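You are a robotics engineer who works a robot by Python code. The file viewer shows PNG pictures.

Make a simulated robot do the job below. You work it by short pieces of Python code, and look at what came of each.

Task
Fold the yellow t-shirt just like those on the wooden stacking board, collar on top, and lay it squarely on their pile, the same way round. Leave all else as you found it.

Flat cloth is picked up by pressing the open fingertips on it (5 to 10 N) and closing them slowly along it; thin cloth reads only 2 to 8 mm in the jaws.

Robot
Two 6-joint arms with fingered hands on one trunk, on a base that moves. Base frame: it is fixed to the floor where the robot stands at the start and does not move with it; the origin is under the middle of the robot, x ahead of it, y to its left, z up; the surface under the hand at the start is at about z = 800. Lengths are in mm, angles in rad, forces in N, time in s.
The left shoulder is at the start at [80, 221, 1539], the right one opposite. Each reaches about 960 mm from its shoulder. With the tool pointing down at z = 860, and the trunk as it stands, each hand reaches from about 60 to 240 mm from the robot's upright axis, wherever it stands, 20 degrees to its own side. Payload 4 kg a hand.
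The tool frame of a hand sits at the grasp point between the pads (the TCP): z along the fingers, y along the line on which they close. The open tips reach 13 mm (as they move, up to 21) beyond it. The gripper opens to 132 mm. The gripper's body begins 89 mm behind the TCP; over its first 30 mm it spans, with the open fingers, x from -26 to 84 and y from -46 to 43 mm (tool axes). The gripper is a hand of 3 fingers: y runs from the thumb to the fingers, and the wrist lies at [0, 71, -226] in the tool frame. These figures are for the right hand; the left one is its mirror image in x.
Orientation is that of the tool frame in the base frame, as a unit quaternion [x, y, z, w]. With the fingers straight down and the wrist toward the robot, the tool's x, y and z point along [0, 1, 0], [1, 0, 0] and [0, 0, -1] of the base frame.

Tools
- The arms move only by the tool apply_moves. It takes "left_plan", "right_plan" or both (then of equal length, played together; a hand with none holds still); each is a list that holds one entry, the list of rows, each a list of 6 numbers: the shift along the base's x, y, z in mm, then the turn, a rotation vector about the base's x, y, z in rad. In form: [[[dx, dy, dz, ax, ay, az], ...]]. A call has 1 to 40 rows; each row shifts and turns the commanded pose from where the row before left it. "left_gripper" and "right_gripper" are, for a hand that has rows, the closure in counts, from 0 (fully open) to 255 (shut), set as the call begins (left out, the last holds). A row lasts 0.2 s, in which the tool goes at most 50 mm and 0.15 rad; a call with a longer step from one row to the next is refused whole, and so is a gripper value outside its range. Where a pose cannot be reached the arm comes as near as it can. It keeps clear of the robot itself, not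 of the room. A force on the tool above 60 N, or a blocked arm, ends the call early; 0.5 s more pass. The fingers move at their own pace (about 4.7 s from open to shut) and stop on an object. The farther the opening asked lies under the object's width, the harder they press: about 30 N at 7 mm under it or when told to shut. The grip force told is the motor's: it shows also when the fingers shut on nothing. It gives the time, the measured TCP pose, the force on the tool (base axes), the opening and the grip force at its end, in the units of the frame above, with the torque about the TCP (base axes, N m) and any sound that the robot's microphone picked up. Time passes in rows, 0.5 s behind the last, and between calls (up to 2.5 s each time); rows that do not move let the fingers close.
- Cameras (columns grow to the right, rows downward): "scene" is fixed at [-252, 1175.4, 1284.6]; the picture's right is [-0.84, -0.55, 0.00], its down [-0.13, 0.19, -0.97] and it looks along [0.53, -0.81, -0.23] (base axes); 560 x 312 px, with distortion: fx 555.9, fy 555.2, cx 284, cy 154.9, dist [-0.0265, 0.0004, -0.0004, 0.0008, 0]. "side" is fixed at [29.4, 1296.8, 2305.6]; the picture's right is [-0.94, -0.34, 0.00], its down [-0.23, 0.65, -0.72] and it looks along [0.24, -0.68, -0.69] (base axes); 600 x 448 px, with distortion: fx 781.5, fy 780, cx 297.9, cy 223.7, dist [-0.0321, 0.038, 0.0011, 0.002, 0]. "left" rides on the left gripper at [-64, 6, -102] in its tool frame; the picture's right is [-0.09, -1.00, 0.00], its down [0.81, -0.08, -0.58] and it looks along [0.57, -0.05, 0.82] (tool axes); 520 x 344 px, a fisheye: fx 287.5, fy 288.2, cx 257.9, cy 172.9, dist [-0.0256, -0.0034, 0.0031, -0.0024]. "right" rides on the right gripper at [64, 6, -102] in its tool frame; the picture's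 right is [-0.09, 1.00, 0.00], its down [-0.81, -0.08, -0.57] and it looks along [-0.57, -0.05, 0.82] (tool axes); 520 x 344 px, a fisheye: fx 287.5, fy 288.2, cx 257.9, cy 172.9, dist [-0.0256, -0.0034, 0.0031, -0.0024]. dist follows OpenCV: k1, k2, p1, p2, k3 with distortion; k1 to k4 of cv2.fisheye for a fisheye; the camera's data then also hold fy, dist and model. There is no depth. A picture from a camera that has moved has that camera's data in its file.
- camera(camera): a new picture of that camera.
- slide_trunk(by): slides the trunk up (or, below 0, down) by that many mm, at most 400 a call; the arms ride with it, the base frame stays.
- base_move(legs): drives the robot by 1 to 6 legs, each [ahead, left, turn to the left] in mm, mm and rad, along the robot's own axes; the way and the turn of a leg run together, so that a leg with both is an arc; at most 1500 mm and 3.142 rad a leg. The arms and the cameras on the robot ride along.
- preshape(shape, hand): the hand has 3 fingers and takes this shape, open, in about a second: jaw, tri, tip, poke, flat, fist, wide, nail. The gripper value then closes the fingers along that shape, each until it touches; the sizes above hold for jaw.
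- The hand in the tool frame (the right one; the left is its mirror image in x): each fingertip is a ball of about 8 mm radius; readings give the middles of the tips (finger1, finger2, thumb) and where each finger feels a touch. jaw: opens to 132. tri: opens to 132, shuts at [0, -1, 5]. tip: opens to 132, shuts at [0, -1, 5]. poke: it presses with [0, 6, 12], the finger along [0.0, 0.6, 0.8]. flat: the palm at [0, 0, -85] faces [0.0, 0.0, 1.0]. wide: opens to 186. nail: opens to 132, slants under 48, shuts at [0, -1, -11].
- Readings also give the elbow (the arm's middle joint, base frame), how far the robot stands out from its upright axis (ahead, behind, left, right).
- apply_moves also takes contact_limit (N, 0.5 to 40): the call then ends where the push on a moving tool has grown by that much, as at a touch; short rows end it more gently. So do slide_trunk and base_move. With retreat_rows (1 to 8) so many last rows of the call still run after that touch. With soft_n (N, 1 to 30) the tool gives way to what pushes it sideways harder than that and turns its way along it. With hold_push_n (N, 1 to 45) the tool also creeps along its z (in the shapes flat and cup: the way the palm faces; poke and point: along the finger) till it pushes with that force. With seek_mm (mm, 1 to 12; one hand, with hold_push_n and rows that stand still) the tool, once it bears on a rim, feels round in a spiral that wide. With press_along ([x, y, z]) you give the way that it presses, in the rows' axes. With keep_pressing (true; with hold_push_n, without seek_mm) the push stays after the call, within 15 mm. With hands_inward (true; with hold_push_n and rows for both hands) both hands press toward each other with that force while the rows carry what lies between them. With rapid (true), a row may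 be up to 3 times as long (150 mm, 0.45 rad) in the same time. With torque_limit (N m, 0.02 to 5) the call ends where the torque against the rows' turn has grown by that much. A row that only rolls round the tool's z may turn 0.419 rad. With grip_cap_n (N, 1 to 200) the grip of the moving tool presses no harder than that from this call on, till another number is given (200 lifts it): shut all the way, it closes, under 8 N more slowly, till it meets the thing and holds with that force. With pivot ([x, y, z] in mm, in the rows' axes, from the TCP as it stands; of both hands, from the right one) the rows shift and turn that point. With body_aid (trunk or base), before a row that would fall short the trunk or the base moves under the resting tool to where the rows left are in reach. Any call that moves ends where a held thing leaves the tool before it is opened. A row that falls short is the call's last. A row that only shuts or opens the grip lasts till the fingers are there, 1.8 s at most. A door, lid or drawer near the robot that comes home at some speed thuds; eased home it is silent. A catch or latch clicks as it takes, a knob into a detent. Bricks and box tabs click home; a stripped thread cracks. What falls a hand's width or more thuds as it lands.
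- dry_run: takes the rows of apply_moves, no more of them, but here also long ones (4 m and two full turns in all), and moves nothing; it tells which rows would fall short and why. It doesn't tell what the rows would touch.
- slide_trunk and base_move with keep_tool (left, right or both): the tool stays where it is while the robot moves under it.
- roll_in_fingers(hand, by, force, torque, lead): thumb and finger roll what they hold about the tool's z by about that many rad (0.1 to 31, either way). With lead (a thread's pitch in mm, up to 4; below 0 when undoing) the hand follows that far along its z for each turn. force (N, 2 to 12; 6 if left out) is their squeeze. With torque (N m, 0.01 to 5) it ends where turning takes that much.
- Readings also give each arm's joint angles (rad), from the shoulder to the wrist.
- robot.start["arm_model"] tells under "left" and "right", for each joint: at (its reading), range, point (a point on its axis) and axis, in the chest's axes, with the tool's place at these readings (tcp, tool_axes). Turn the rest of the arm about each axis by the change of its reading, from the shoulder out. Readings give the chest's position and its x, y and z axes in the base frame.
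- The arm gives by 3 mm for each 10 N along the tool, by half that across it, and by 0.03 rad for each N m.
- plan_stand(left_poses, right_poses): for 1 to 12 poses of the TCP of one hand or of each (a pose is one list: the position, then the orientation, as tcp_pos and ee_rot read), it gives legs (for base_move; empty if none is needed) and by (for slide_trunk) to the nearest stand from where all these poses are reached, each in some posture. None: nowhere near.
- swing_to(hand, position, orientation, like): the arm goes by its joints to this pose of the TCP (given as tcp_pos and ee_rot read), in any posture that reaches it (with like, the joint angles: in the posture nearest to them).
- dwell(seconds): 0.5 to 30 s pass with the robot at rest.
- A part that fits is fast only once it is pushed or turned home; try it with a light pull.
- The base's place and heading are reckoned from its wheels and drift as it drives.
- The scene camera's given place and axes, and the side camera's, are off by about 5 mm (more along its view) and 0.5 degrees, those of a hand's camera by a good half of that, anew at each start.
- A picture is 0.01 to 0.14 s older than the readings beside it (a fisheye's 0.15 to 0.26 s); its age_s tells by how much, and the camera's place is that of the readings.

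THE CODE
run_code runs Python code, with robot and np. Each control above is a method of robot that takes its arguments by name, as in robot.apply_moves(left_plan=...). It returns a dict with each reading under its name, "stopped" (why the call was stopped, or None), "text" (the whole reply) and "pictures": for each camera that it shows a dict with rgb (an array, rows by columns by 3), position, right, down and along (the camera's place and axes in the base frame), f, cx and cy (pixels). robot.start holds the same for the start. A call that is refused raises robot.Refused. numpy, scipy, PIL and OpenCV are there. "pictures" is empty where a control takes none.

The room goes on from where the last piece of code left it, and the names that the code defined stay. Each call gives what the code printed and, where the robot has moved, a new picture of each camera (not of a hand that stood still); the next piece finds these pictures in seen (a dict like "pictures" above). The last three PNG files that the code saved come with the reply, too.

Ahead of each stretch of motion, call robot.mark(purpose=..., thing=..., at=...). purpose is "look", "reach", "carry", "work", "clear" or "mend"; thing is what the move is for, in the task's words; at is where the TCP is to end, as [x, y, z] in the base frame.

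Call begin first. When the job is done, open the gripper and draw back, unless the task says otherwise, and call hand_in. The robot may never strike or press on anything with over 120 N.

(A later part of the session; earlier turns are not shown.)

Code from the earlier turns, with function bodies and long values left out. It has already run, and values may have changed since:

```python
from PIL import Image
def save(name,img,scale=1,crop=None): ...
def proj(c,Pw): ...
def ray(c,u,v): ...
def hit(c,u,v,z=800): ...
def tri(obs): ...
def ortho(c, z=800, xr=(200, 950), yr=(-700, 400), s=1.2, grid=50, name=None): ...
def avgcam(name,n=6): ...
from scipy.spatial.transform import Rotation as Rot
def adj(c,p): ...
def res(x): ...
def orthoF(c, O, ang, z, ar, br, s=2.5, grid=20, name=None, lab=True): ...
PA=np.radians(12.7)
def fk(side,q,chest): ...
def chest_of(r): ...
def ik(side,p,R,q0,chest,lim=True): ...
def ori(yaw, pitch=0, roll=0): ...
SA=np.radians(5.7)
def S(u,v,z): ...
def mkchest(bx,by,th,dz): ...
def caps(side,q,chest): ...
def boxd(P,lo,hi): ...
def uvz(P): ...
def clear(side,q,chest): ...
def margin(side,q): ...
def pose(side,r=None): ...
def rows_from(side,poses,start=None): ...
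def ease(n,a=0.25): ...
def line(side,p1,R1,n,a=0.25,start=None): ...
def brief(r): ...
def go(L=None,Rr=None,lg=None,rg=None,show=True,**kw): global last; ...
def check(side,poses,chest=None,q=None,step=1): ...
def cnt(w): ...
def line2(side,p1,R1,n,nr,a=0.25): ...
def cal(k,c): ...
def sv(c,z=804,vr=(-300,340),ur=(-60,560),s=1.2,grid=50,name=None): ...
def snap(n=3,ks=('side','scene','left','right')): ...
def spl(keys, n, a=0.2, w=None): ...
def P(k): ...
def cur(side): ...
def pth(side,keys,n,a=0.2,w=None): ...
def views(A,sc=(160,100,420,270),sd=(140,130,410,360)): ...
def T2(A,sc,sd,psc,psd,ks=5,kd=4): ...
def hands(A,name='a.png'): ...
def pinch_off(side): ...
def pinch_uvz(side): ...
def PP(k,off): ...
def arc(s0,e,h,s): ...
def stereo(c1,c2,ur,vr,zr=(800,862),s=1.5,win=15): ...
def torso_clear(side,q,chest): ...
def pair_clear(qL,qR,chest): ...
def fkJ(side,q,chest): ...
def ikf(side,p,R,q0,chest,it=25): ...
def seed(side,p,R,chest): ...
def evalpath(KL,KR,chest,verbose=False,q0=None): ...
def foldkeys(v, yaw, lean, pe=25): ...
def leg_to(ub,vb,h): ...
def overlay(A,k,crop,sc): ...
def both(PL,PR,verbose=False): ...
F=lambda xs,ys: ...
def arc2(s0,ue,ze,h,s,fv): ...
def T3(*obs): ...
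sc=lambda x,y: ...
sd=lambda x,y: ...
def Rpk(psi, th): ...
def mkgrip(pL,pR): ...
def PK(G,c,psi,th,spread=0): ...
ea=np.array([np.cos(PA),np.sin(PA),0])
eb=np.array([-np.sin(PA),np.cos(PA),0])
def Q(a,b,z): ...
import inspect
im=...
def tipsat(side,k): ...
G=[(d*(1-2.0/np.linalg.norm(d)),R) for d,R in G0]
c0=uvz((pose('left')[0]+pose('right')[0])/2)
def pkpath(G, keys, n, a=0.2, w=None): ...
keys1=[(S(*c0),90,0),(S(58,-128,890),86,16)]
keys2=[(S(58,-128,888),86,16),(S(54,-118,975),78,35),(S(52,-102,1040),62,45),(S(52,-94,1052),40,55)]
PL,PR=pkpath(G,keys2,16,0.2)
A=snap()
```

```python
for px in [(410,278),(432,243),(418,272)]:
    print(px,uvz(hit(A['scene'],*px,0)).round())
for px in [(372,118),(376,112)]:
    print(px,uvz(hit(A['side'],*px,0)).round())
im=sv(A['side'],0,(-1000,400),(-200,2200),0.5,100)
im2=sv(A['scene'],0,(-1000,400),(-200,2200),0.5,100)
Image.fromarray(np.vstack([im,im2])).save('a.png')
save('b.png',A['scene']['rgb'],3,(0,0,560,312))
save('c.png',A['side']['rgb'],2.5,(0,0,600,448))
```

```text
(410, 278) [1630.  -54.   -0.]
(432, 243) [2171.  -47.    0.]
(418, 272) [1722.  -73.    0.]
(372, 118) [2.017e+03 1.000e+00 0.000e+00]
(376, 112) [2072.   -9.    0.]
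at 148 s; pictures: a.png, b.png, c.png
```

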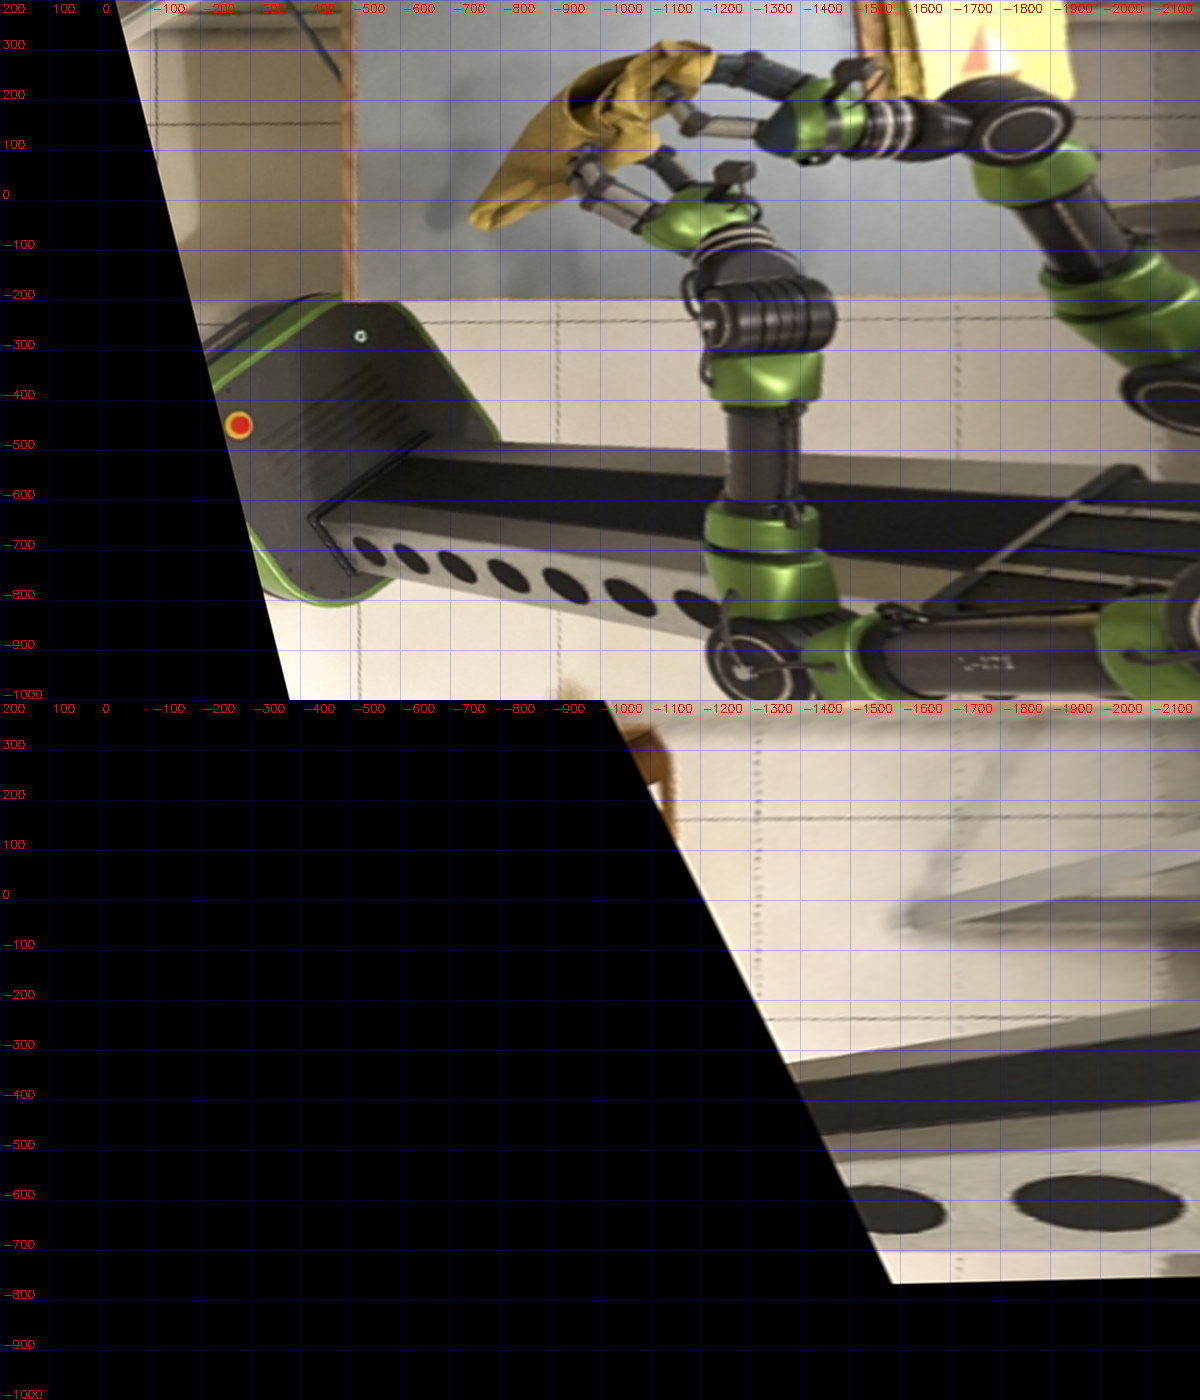

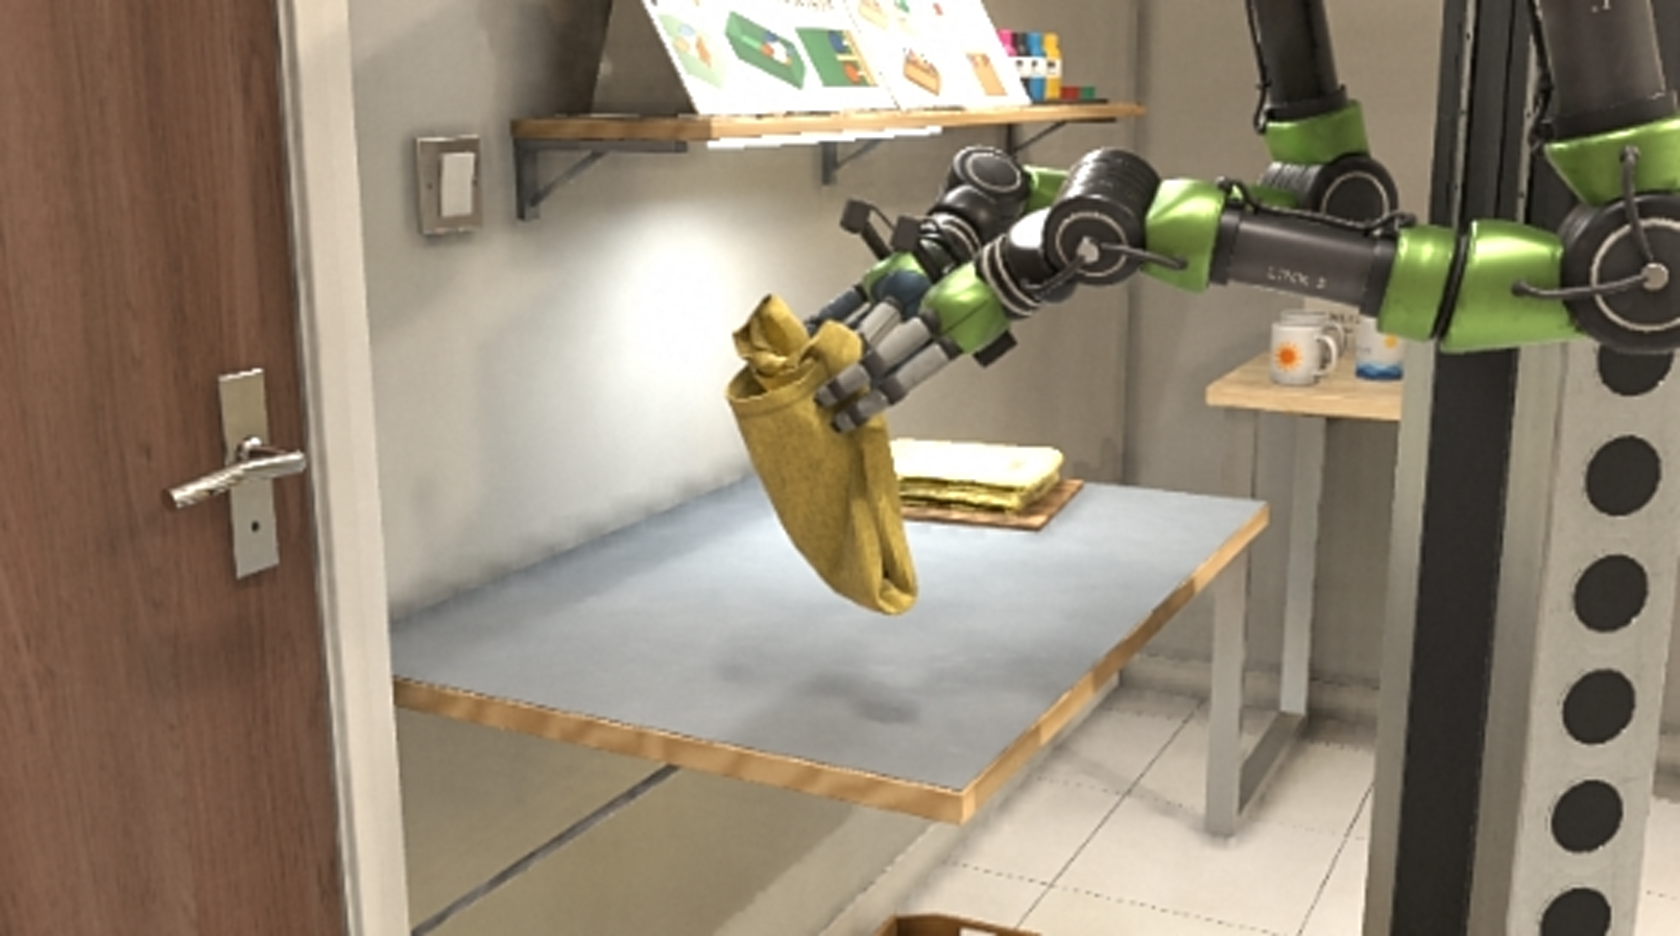

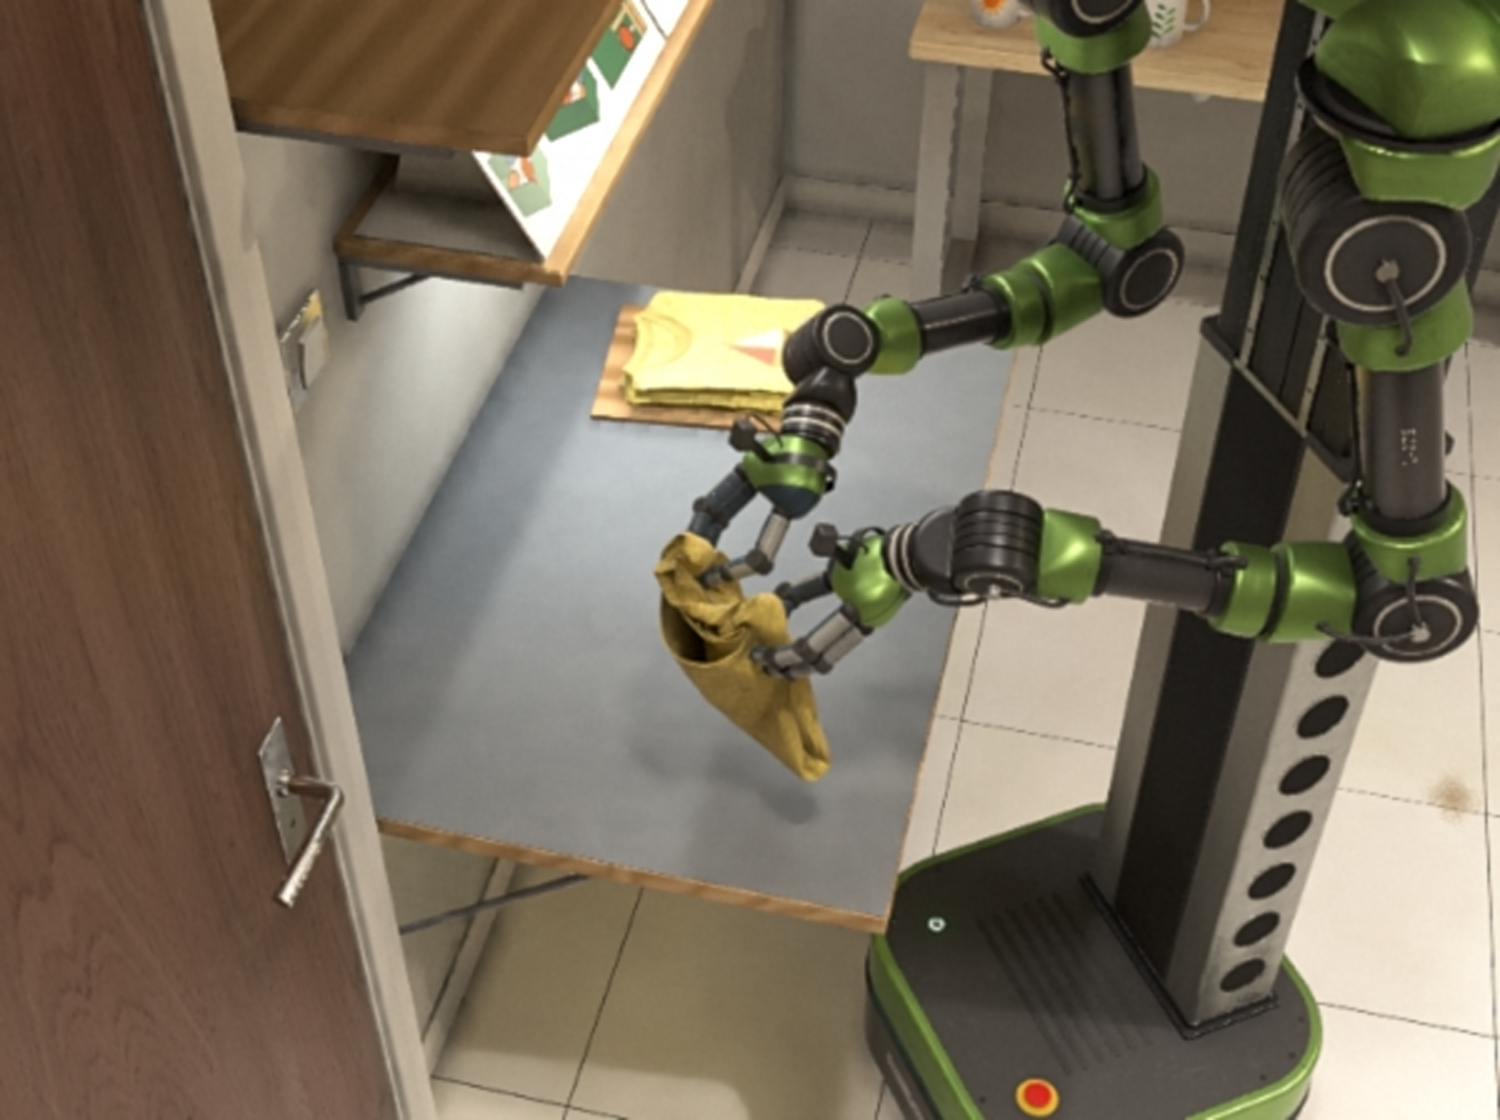

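```python
save('a.png',A['scene']['rgb'],10,(260,270,380,312))
for px in [(293,311),(299,305.3),(345,311)]:
    print(px,[uvz(hit(A['scene'],*px,z)).round().tolist() for z in (0,150,300,450)])
lay=[(Q(-100,-2,1045),7,55),(Q(-50,-2,970),7,42),(Q(5,-2,905),7,22),(Q(51,-2,866),7,4),(Q(51,-2,856),7,0)]
PLl,PRl=pkpath(G,lay,12,0.2)
for ub in (720,760):
  for vb in (-460,-500,-530,-560):
    for dz in (-11,-70,-130):
        b=S(ub,vb,0)
        o=evalpath(PLl,PRl,mkchest(b[0],b[1],SA+np.radians(7),dz))
        print(ub,vb,dz,o.round(2))
```

```text
(293, 311) [[1042.0, 341.0, 0.0], [796.0, 219.0, 150.0], [549.0, 97.0, 300.0], [303.0, -24.0, 450.0]]
(299, 305.3) [[1104.0, 339.0, 0.0], [850.0, 218.0, 150.0], [597.0, 96.0, 300.0], [343.0, -25.0, 450.0]]
(345, 311) [[1150.0, 125.0, 0.0], [891.0, 28.0, 150.0], [632.0, -68.0, 300.0], [373.0, -165.0, 450.0]]
720 -460 -11 [ 0.17  0.38 52.63 55.93 70.96  0.78]
720 -460 -70 [ 0.25  0.21 52.62 55.86 70.98  0.95]
720 -460 -130 [2.200e-01 6.000e-02 5.263e+01 5.559e+01 7.099e+01 1.120e+00]
720 -500 -11 [24.73 -0.08 50.97 52.44 58.44  0.84]
720 -500 -70 [ 0.15  0.28 52.64 52.69 70.97  1.  ]
720 -500 -130 [ 0.3   0.13 52.64 53.55 70.99  1.19]
720 -530 -11 [ 8.569e+01 -8.000e-02  5.003e+01  5.225e+01  3.145e+01  8.800e-01]
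720 -530 -70 [ 0.2   0.14 52.63 53.65 70.97  1.04]
720 -530 -130 [ 0.16  0.2  52.64 59.92 70.99  1.21]
720 -560 -11 [ 9.584e+01 -8.000e-02  5.078e+01  6.052e+01  1.710e+01  9.000e-01]
720 -560 -70 [49.79 -0.08 51.05 64.   54.03  1.06]
720 -560 -130 [ 0.29  0.24 52.64 74.99 70.98  1.23]
760 -460 -11 [ 0.16  0.39 52.62 72.11 70.96  0.72]
760 -460 -70 [ 0.26  0.23 52.62 72.17 70.98  0.86]
760 -460 -130 [ 0.22  0.08 52.63 73.89 70.99  1.02]
760 -500 -11 [17.36 -0.08 51.75 71.02 62.05  0.81]
760 -500 -70 [ 0.17  0.3  52.63 70.97 70.98  0.94]
760 -500 -130 [ 0.29  0.16 52.58 72.17 70.99  1.09]
760 -530 -11 [78.47 -0.08 49.38 68.87 35.28  0.86]
760 -530 -70 [ 0.3   0.18 52.59 69.76 70.97  0.98]
760 -530 -130 [ 0.2   0.22 52.59 74.18 70.99  1.13]
760 -560 -11 [ 8.796e+01 -8.000e-02  4.895e+01  7.295e+01  2.164e+01  8.900e-01]
760 -560 -70 [42.76 -0.08 52.6  75.79 58.25  1.02]
760 -560 -130 [ 0.27  0.27 52.62 84.94 70.99  1.16]
at 148 s; pictures: a.png
```

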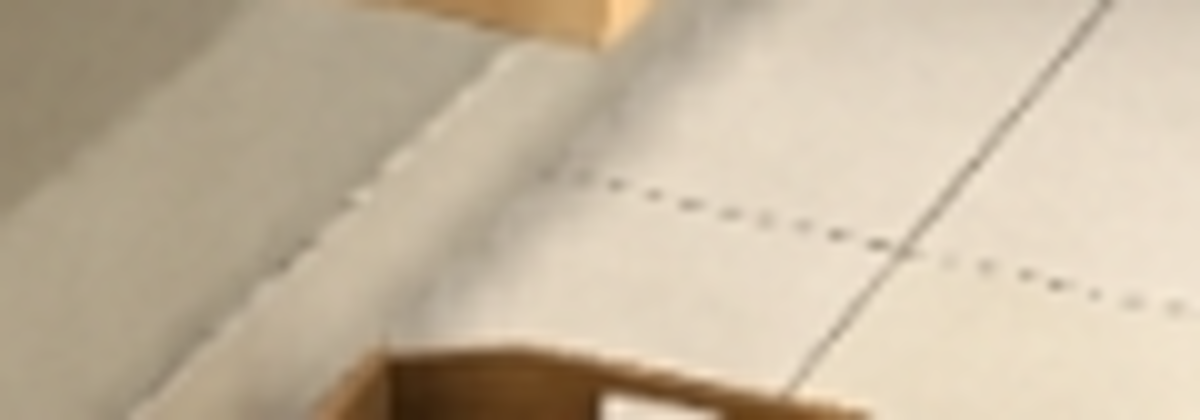

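```python
p=tri([(A['scene'],296,204.6),(A['side'],324.5,312.5)]) if 'obs' in inspect.getsource(tri) or True else None
print(p)
```

```text
(array([366.16316912, 173.5299734 , 899.1836749 ]), [array([ 0.3, -0.1]), array([-0.2,  0.1])])
at 148 s; pictures: none, as the robot has not moved
```

```python
leg=leg_to(760,-470,7);print(leg)
last=robot.base_move(legs=[leg]);brief(last)
print(uvz(np.r_[last['robot x, y, heading'][:2],0]),np.degrees(last['robot x, y, heading'][2]-SA))
A=snap();hands(A);views(A,sc=(230,50,420,210),sd=(200,50,420,230))
```

```text
[-138.12377142141196, -436.209006219999, -0.49334318499672014]
t 151.1 stopped None base [165.8, -607.0, 0.233] trunk [-782.0, 58.0]
  left [ 607.7 -450.  1050.4] uvz [ 641.2   -5.7 1050.4] z [ 0.79  0.19 -0.58] y [-0.14  0.98  0.13] F [1.5, -2.9, -1.1] w 13.2 gf 30.1 q [-0.457, -0.393, 0.0, 2.143, 0.443, -0.827, 1.377]
  right [ 652.6 -582.  1053.9] uvz [ 777.    25.9 1053.9] z [ 0.76  0.31 -0.57] y [ 0.36 -0.93 -0.03] F [-3.1, -2.1, 3.0] w 10.1 gf 30.0 q [-0.14, -0.41, 0.0, 2.121, 0.918, -0.967, 0.967]
[ 753.53735953 -461.0206262     0.        ] 7.6499166265481815
at 152 s; pictures: scene, right, left, side, a.png, b.png, c.png
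```

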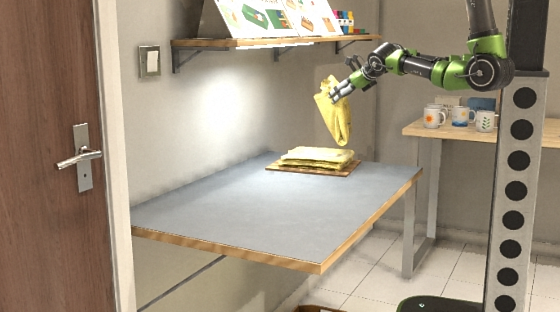

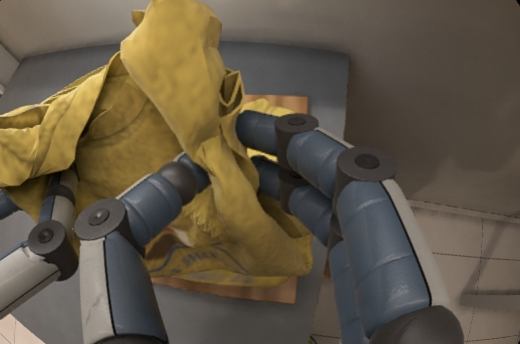

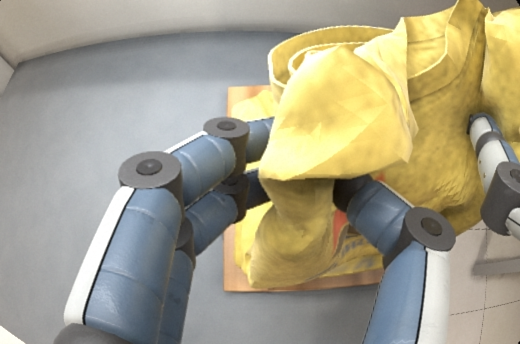

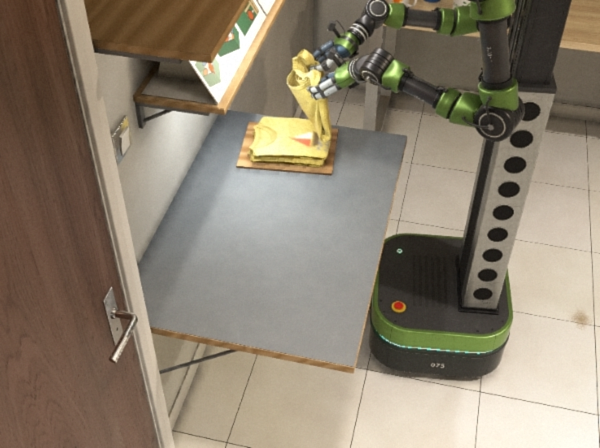

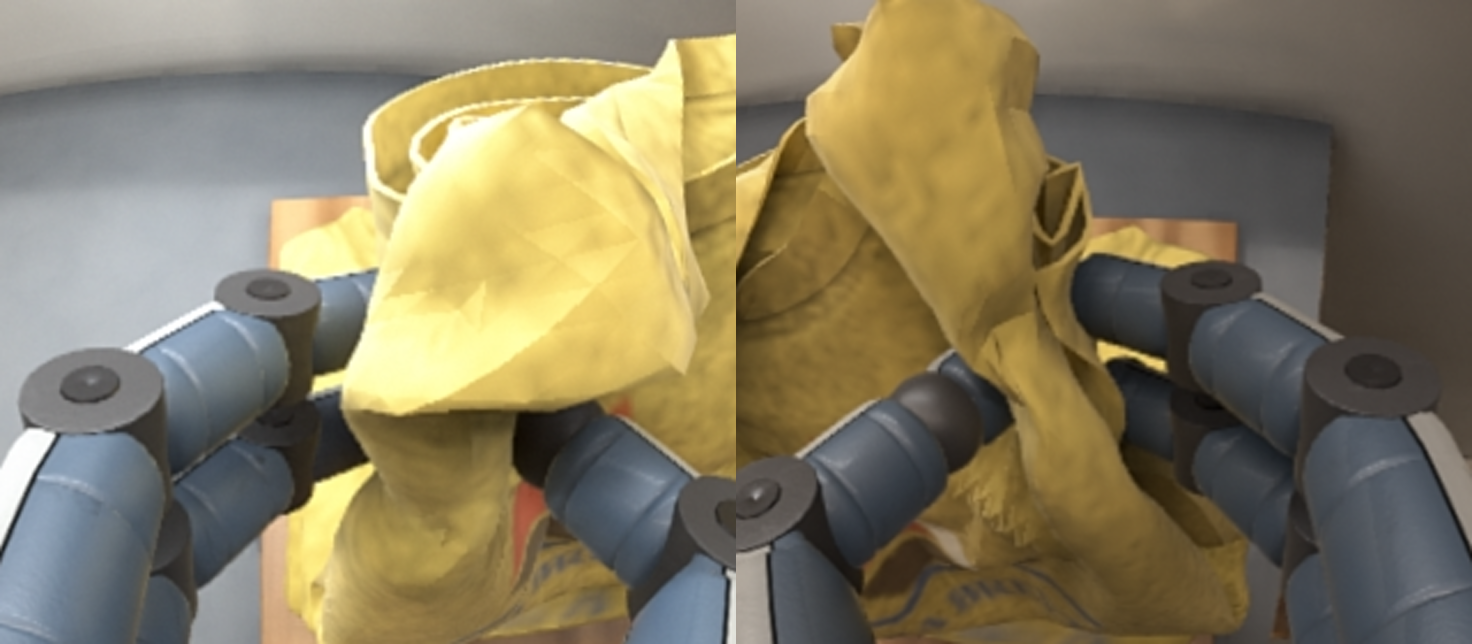

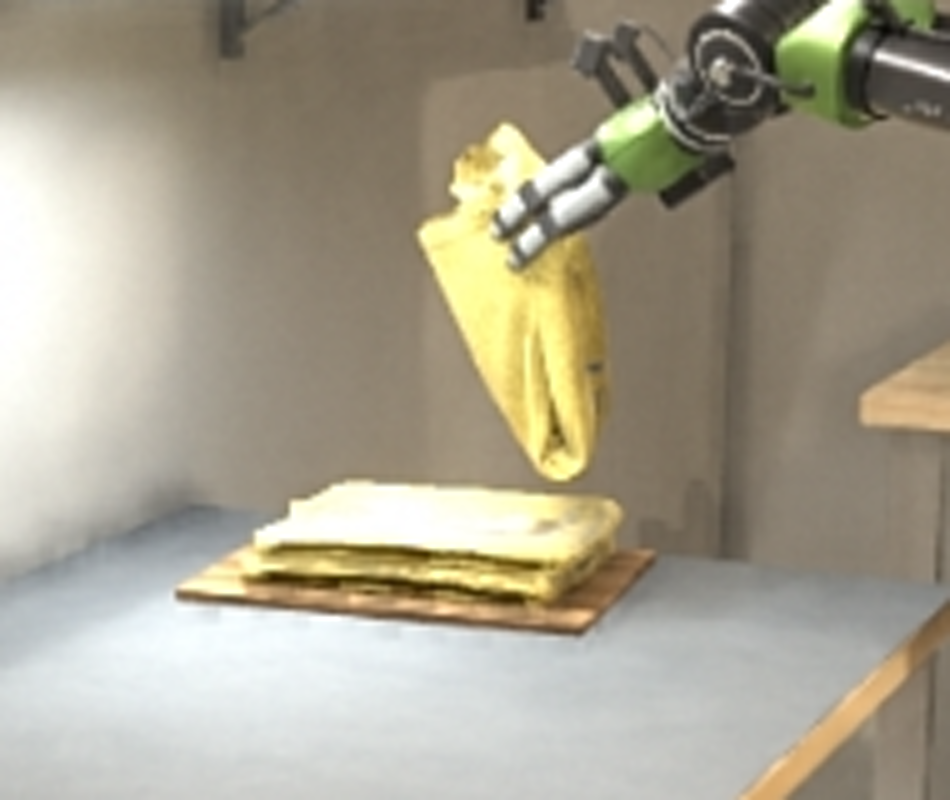

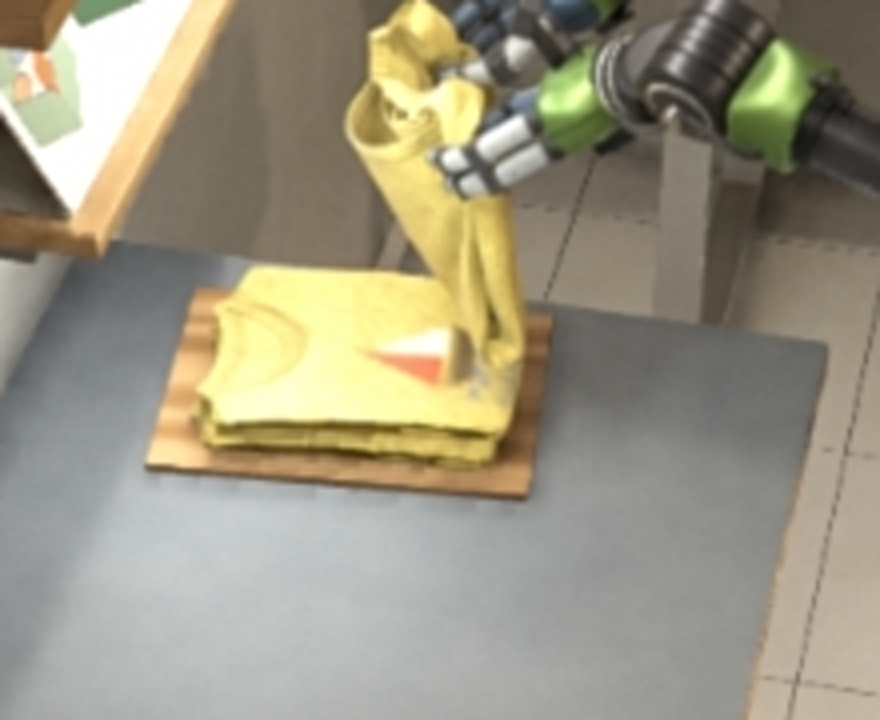

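```python
def abz(p):
    p=np.array(p,float);d=p-np.array([690,-500,0]);return np.stack([d@ea,d@eb,p[...,2]],-1)
for n,c,px in [('FL',A['left'],(228,87)),('NL',A['left'],(223,291)),('FR',A['right'],(308,97)),('NR',A['right'],(296,303))]:
    print(n,abz(hit(c,*px,809)).round(1))
for n,px in [('FL',(147,466)),('NL',(527,495)),('FR',(197,289)),('NR',(553,316))]:
    print(n,abz(hit(A['side'],200+(px[0]+.5)/4-.5,50+(px[1]+.5)/4-.5,809)).round(1))
ims=[orthoF(A[c],(690,-500),PA,809,(-190,190),(-170,170),s=1.8,grid=20) for c in ['left','right','side']]
Image.fromarray(np.hstack(ims)).save('a.png')
save('b.png',A['left']['rgb'],4,(180,150,440,344));save('c.png',A['right']['rgb'],4,(100,150,360,344))
print([abz(pose(s)[0]).round(1) for s in ['left','right']])
print(abz(tri([(A['scene'],230+560/5,50+478/5),(A['side'],200+505/4,50+365/4)])[0]))
```

```text
FL [149.7 119.7 809. ]
NL [-142.1  123.   809. ]
FR [ 149.4 -104.2  809. ]
NR [-137.6 -102.6  809. ]
FL [155.  117.3 809. ]
NL [-131.6  116.5  809. ]
FR [ 155.1 -108.2  809. ]
NR [-132.  -106.8  809. ]
[array([ -69.3,   66.9, 1050.4]), array([ -54.5,  -71.8, 1053.9])]
[-108.87902645   83.08883244  900.80975568]
at 152 s; pictures: a.png, b.png, c.png
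```

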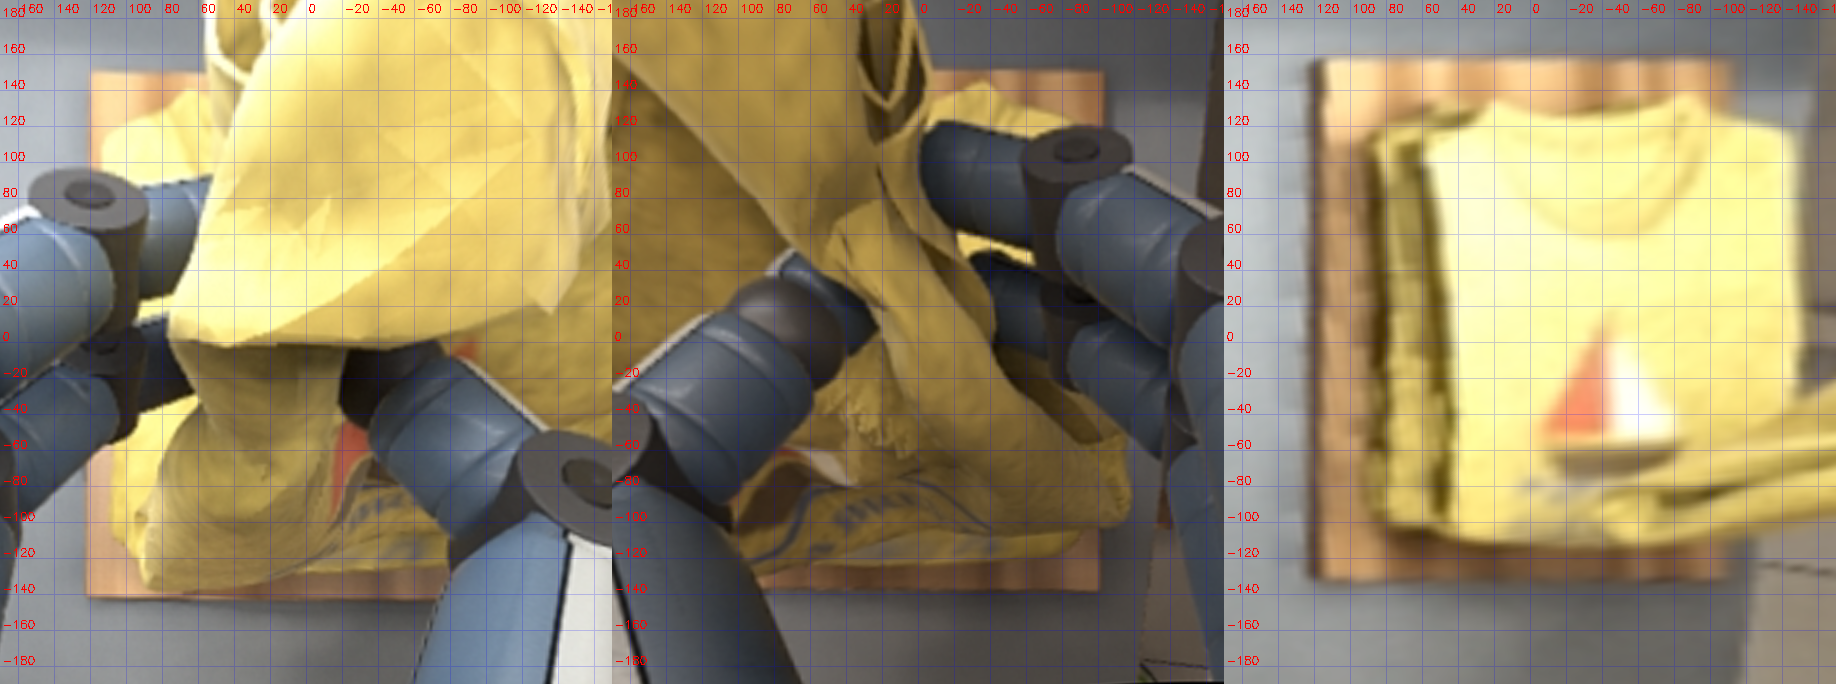

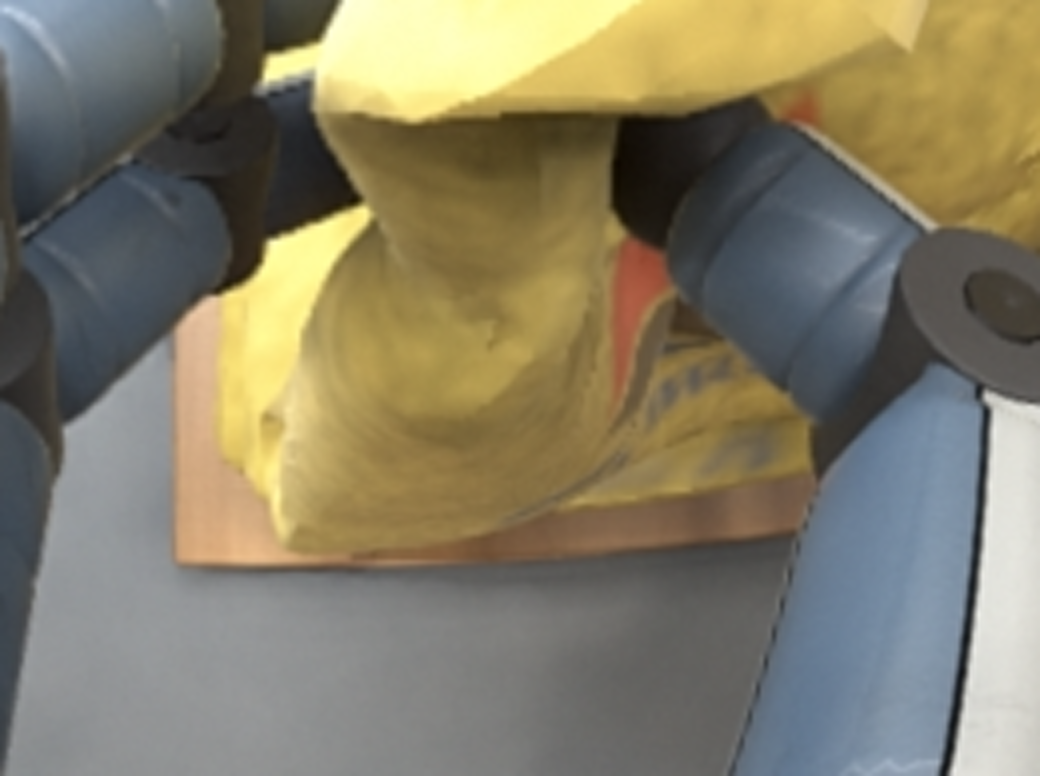

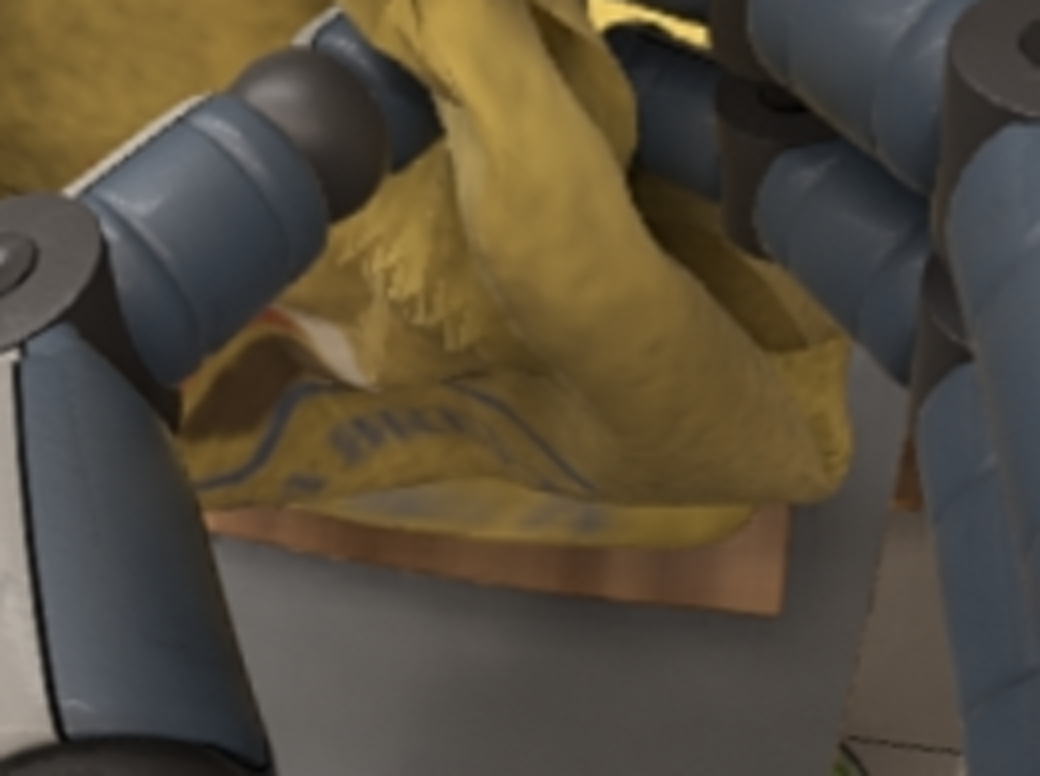

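```python
DR=-6.8*ea+4.3*eb
def snap2():
    A=snap()
    for c in ['scene','side']:
        A[c]=dict(A[c]);A[c]['position']=np.array(A[c]['position'],float)+DR
    return A
A=snap2()
def T(*obs):
    p,e=tri([(A[c],u,v) for c,u,v in obs]);return abz(p).round(1),[x.tolist() for x in e]
print('L neck',T(('left',266.5,90.4),('side',249,146.8)))
print('L shoulder',T(('left',231.7,106.5),('side',253.2,154.8)))
print('R neck',T(('right',262.6,98.7),('side',253.5,125.5)))
print('nose L',T(('left',180+290/4,150+545/4),('side',200+512/4,50+358/4),('scene',230+575/5,50+472/5)))
ims=[orthoF(A[c],(690,-500),PA,846,(-190,190),(-170,170),s=1.8,grid=20) for c in ['left','right','side']]
Image.fromarray(np.hstack(ims)).save('a.png')
for z in (880,890,900,910,920):
    print(z,abz(hit(A['right'],100+835/4,150+490/4,z)).round(),abz(hit(A['right'],100+848/4,150+345/4,z)).round(),abz(hit(A['left'],180+290/4,150+545/4,z)).round())
print(abz(A['left']['position']),abz(A['right']['position']))
```

```text
L neck (array([118.5,  60.8, 837.9]), [[0.1, -0.3], [0.1, 0.1]])
L shoulder (array([ 95.1, 107.2, 843.5]), [[0.5, -2.6], [1.0, 0.8]])
R neck (array([121.2, -41.6, 842.3]), [[0.1, -0.4], [0.2, 0.2]])
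nose L (array([-124.9,   80.1,  903.6]), [[-1.2, -6.0], [1.0, -0.0], [0.8, 0.0]])
880 [ -99. -110.  880.] [ -63. -111.  880.] [-132.   81.  880.]
890 [ -99. -109.  890.] [ -64. -110.  890.] [-131.   80.  890.]
900 [ -99. -109.  900.] [ -66. -109.  900.] [-131.   79.  900.]
910 [ -99. -108.  910.] [ -67. -109.  910.] [-130.   79.  910.]
920 [ -99. -107.  920.] [ -68. -108.  920.] [-129.   78.  920.]
[-115.22138444   58.66628136 1163.4       ] [-101.004375    -91.12396079 1164.4       ]
at 152 s; pictures: a.png
```

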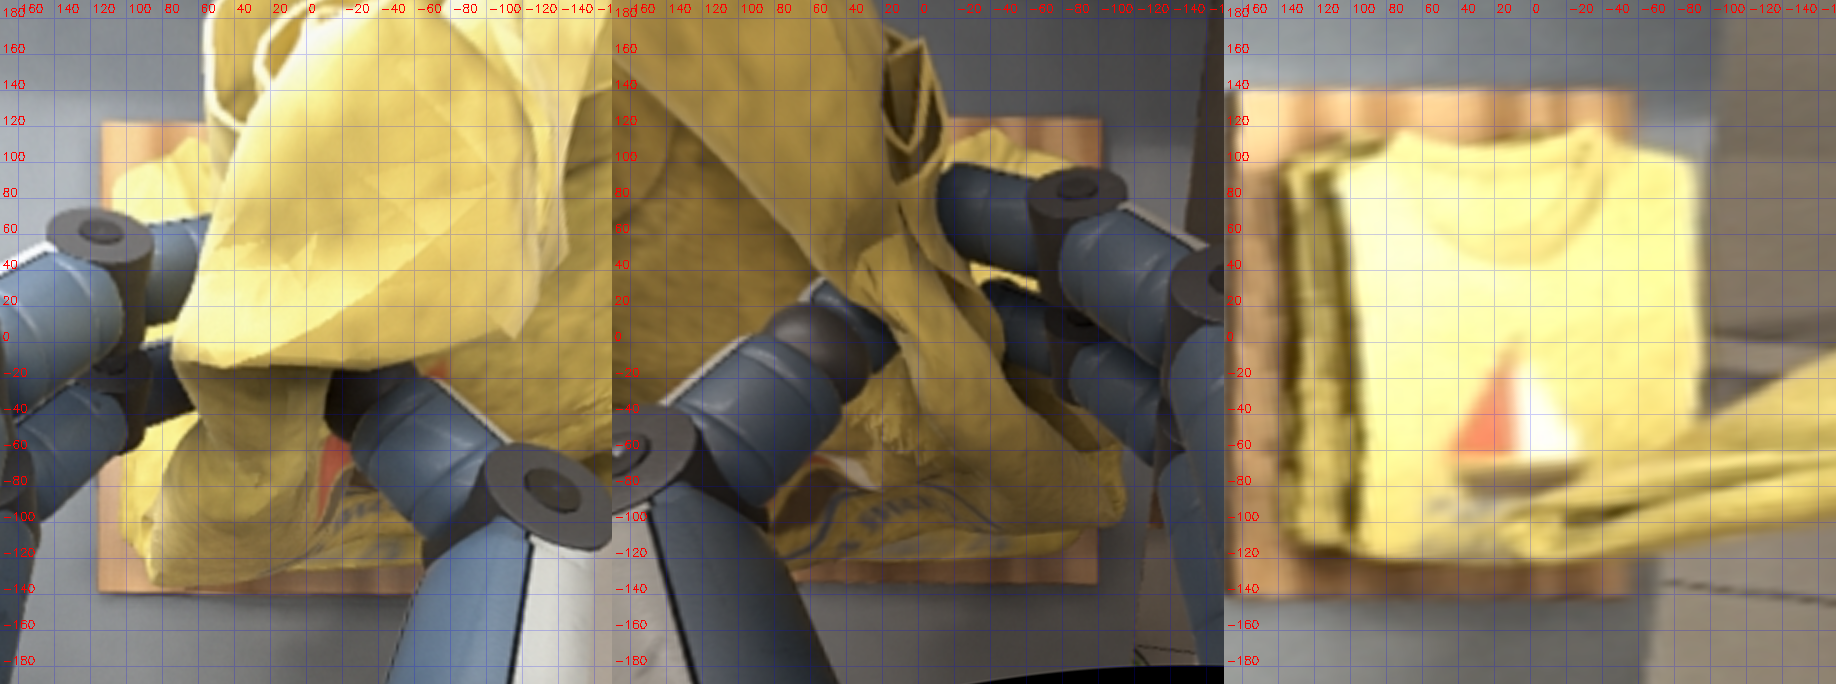

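```python
def pkstate():
    pL,pR=pose('left'),pose('right');c=(pL[0]+pR[0])/2
    Rk=Rot.from_matrix([pL[1]@G[0][1].T,pR[1]@G[1][1].T]).mean()
    e=Rk.as_euler('ZYX');return c,np.degrees(e[0]-SA),-np.degrees(e[1]),np.degrees(e[2])
st=pkstate();print(abz(st[0]),st[1:])
full=[(st[0],st[1],st[2]),(Q(-84,14,1004),4.5,55),(Q(-25,12,957),5.5,40),(Q(20,10,915),6.5,20),(Q(38,8,885),7,7),(Q(43,8,860),7,0)]
PL,PR=pkpath(G,full,24);both(PL,PR)
PL,PR=pkpath(G,full[:2],6,0.3)
if both(PL,PR): go(PL,PR)
A=snap2();views(A,sc=(230,50,420,210),sd=(200,50,420,230))
ims=[orthoF(A[c],(690,-500),PA,850,(-190,190),(-170,170),s=1.8,grid=20) for c in ['left','right','side']]
Image.fromarray(np.hstack(ims)).save('a.png')
st=pkstate();print(abz(st[0]),st[1:])
```

```text
[ -61.90328172   -2.45075737 1052.15      ] (np.float64(12.683631071364328), np.float64(55.19181764883613), np.float64(-0.05807307047423198))
err,margin,pair,torso,room,sing [ 0.27  0.43 52.62 60.75 58.57  0.58]
max step 17.2 0.074
every row is in reach

err,margin,pair,torso,room,sing [  0.17   0.44  52.62  61.27 126.25   0.58]
max step 14.2 0.034
every row is in reach

t 154.0 stopped None base [165.7, -607.5, 0.233] trunk [-782.0, 58.0]
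  left [ 592.1 -437.9 1003. ] uvz [ 627.6  -20.  1003. ] z [ 0.81  0.08 -0.58] y [-0.    0.99  0.13] F [1.2, -2.8, -0.5] w 13.2 gf 30.3 q [-0.284, -0.435, 0.0, 2.033, 0.778, -0.881, 0.923]
  right [ 617.8 -576.2 1005.6] uvz [ 767.8   -8.2 1005.6] z [ 0.8   0.2  -0.57] y [ 0.23 -0.97 -0.03] F [-3.2, -1.9, 2.8] w 10.1 gf 30.3 q [-0.382, -0.49, 0.0, 2.033, 0.75, -0.572, 1.166]
  | left joints allow a turn about the tool's z of: [4.887, -0.873]
  | right joints allow a turn about the tool's z of: [0.524, -5.411]
[ -84.5191287    11.82040115 1004.3       ] (np.float64(4.512170863463149), np.float64(55.071844415361824), np.float64(0.0648507796102236))
at 154 s; pictures: scene, right, left, side, b.png, c.png, a.png
```

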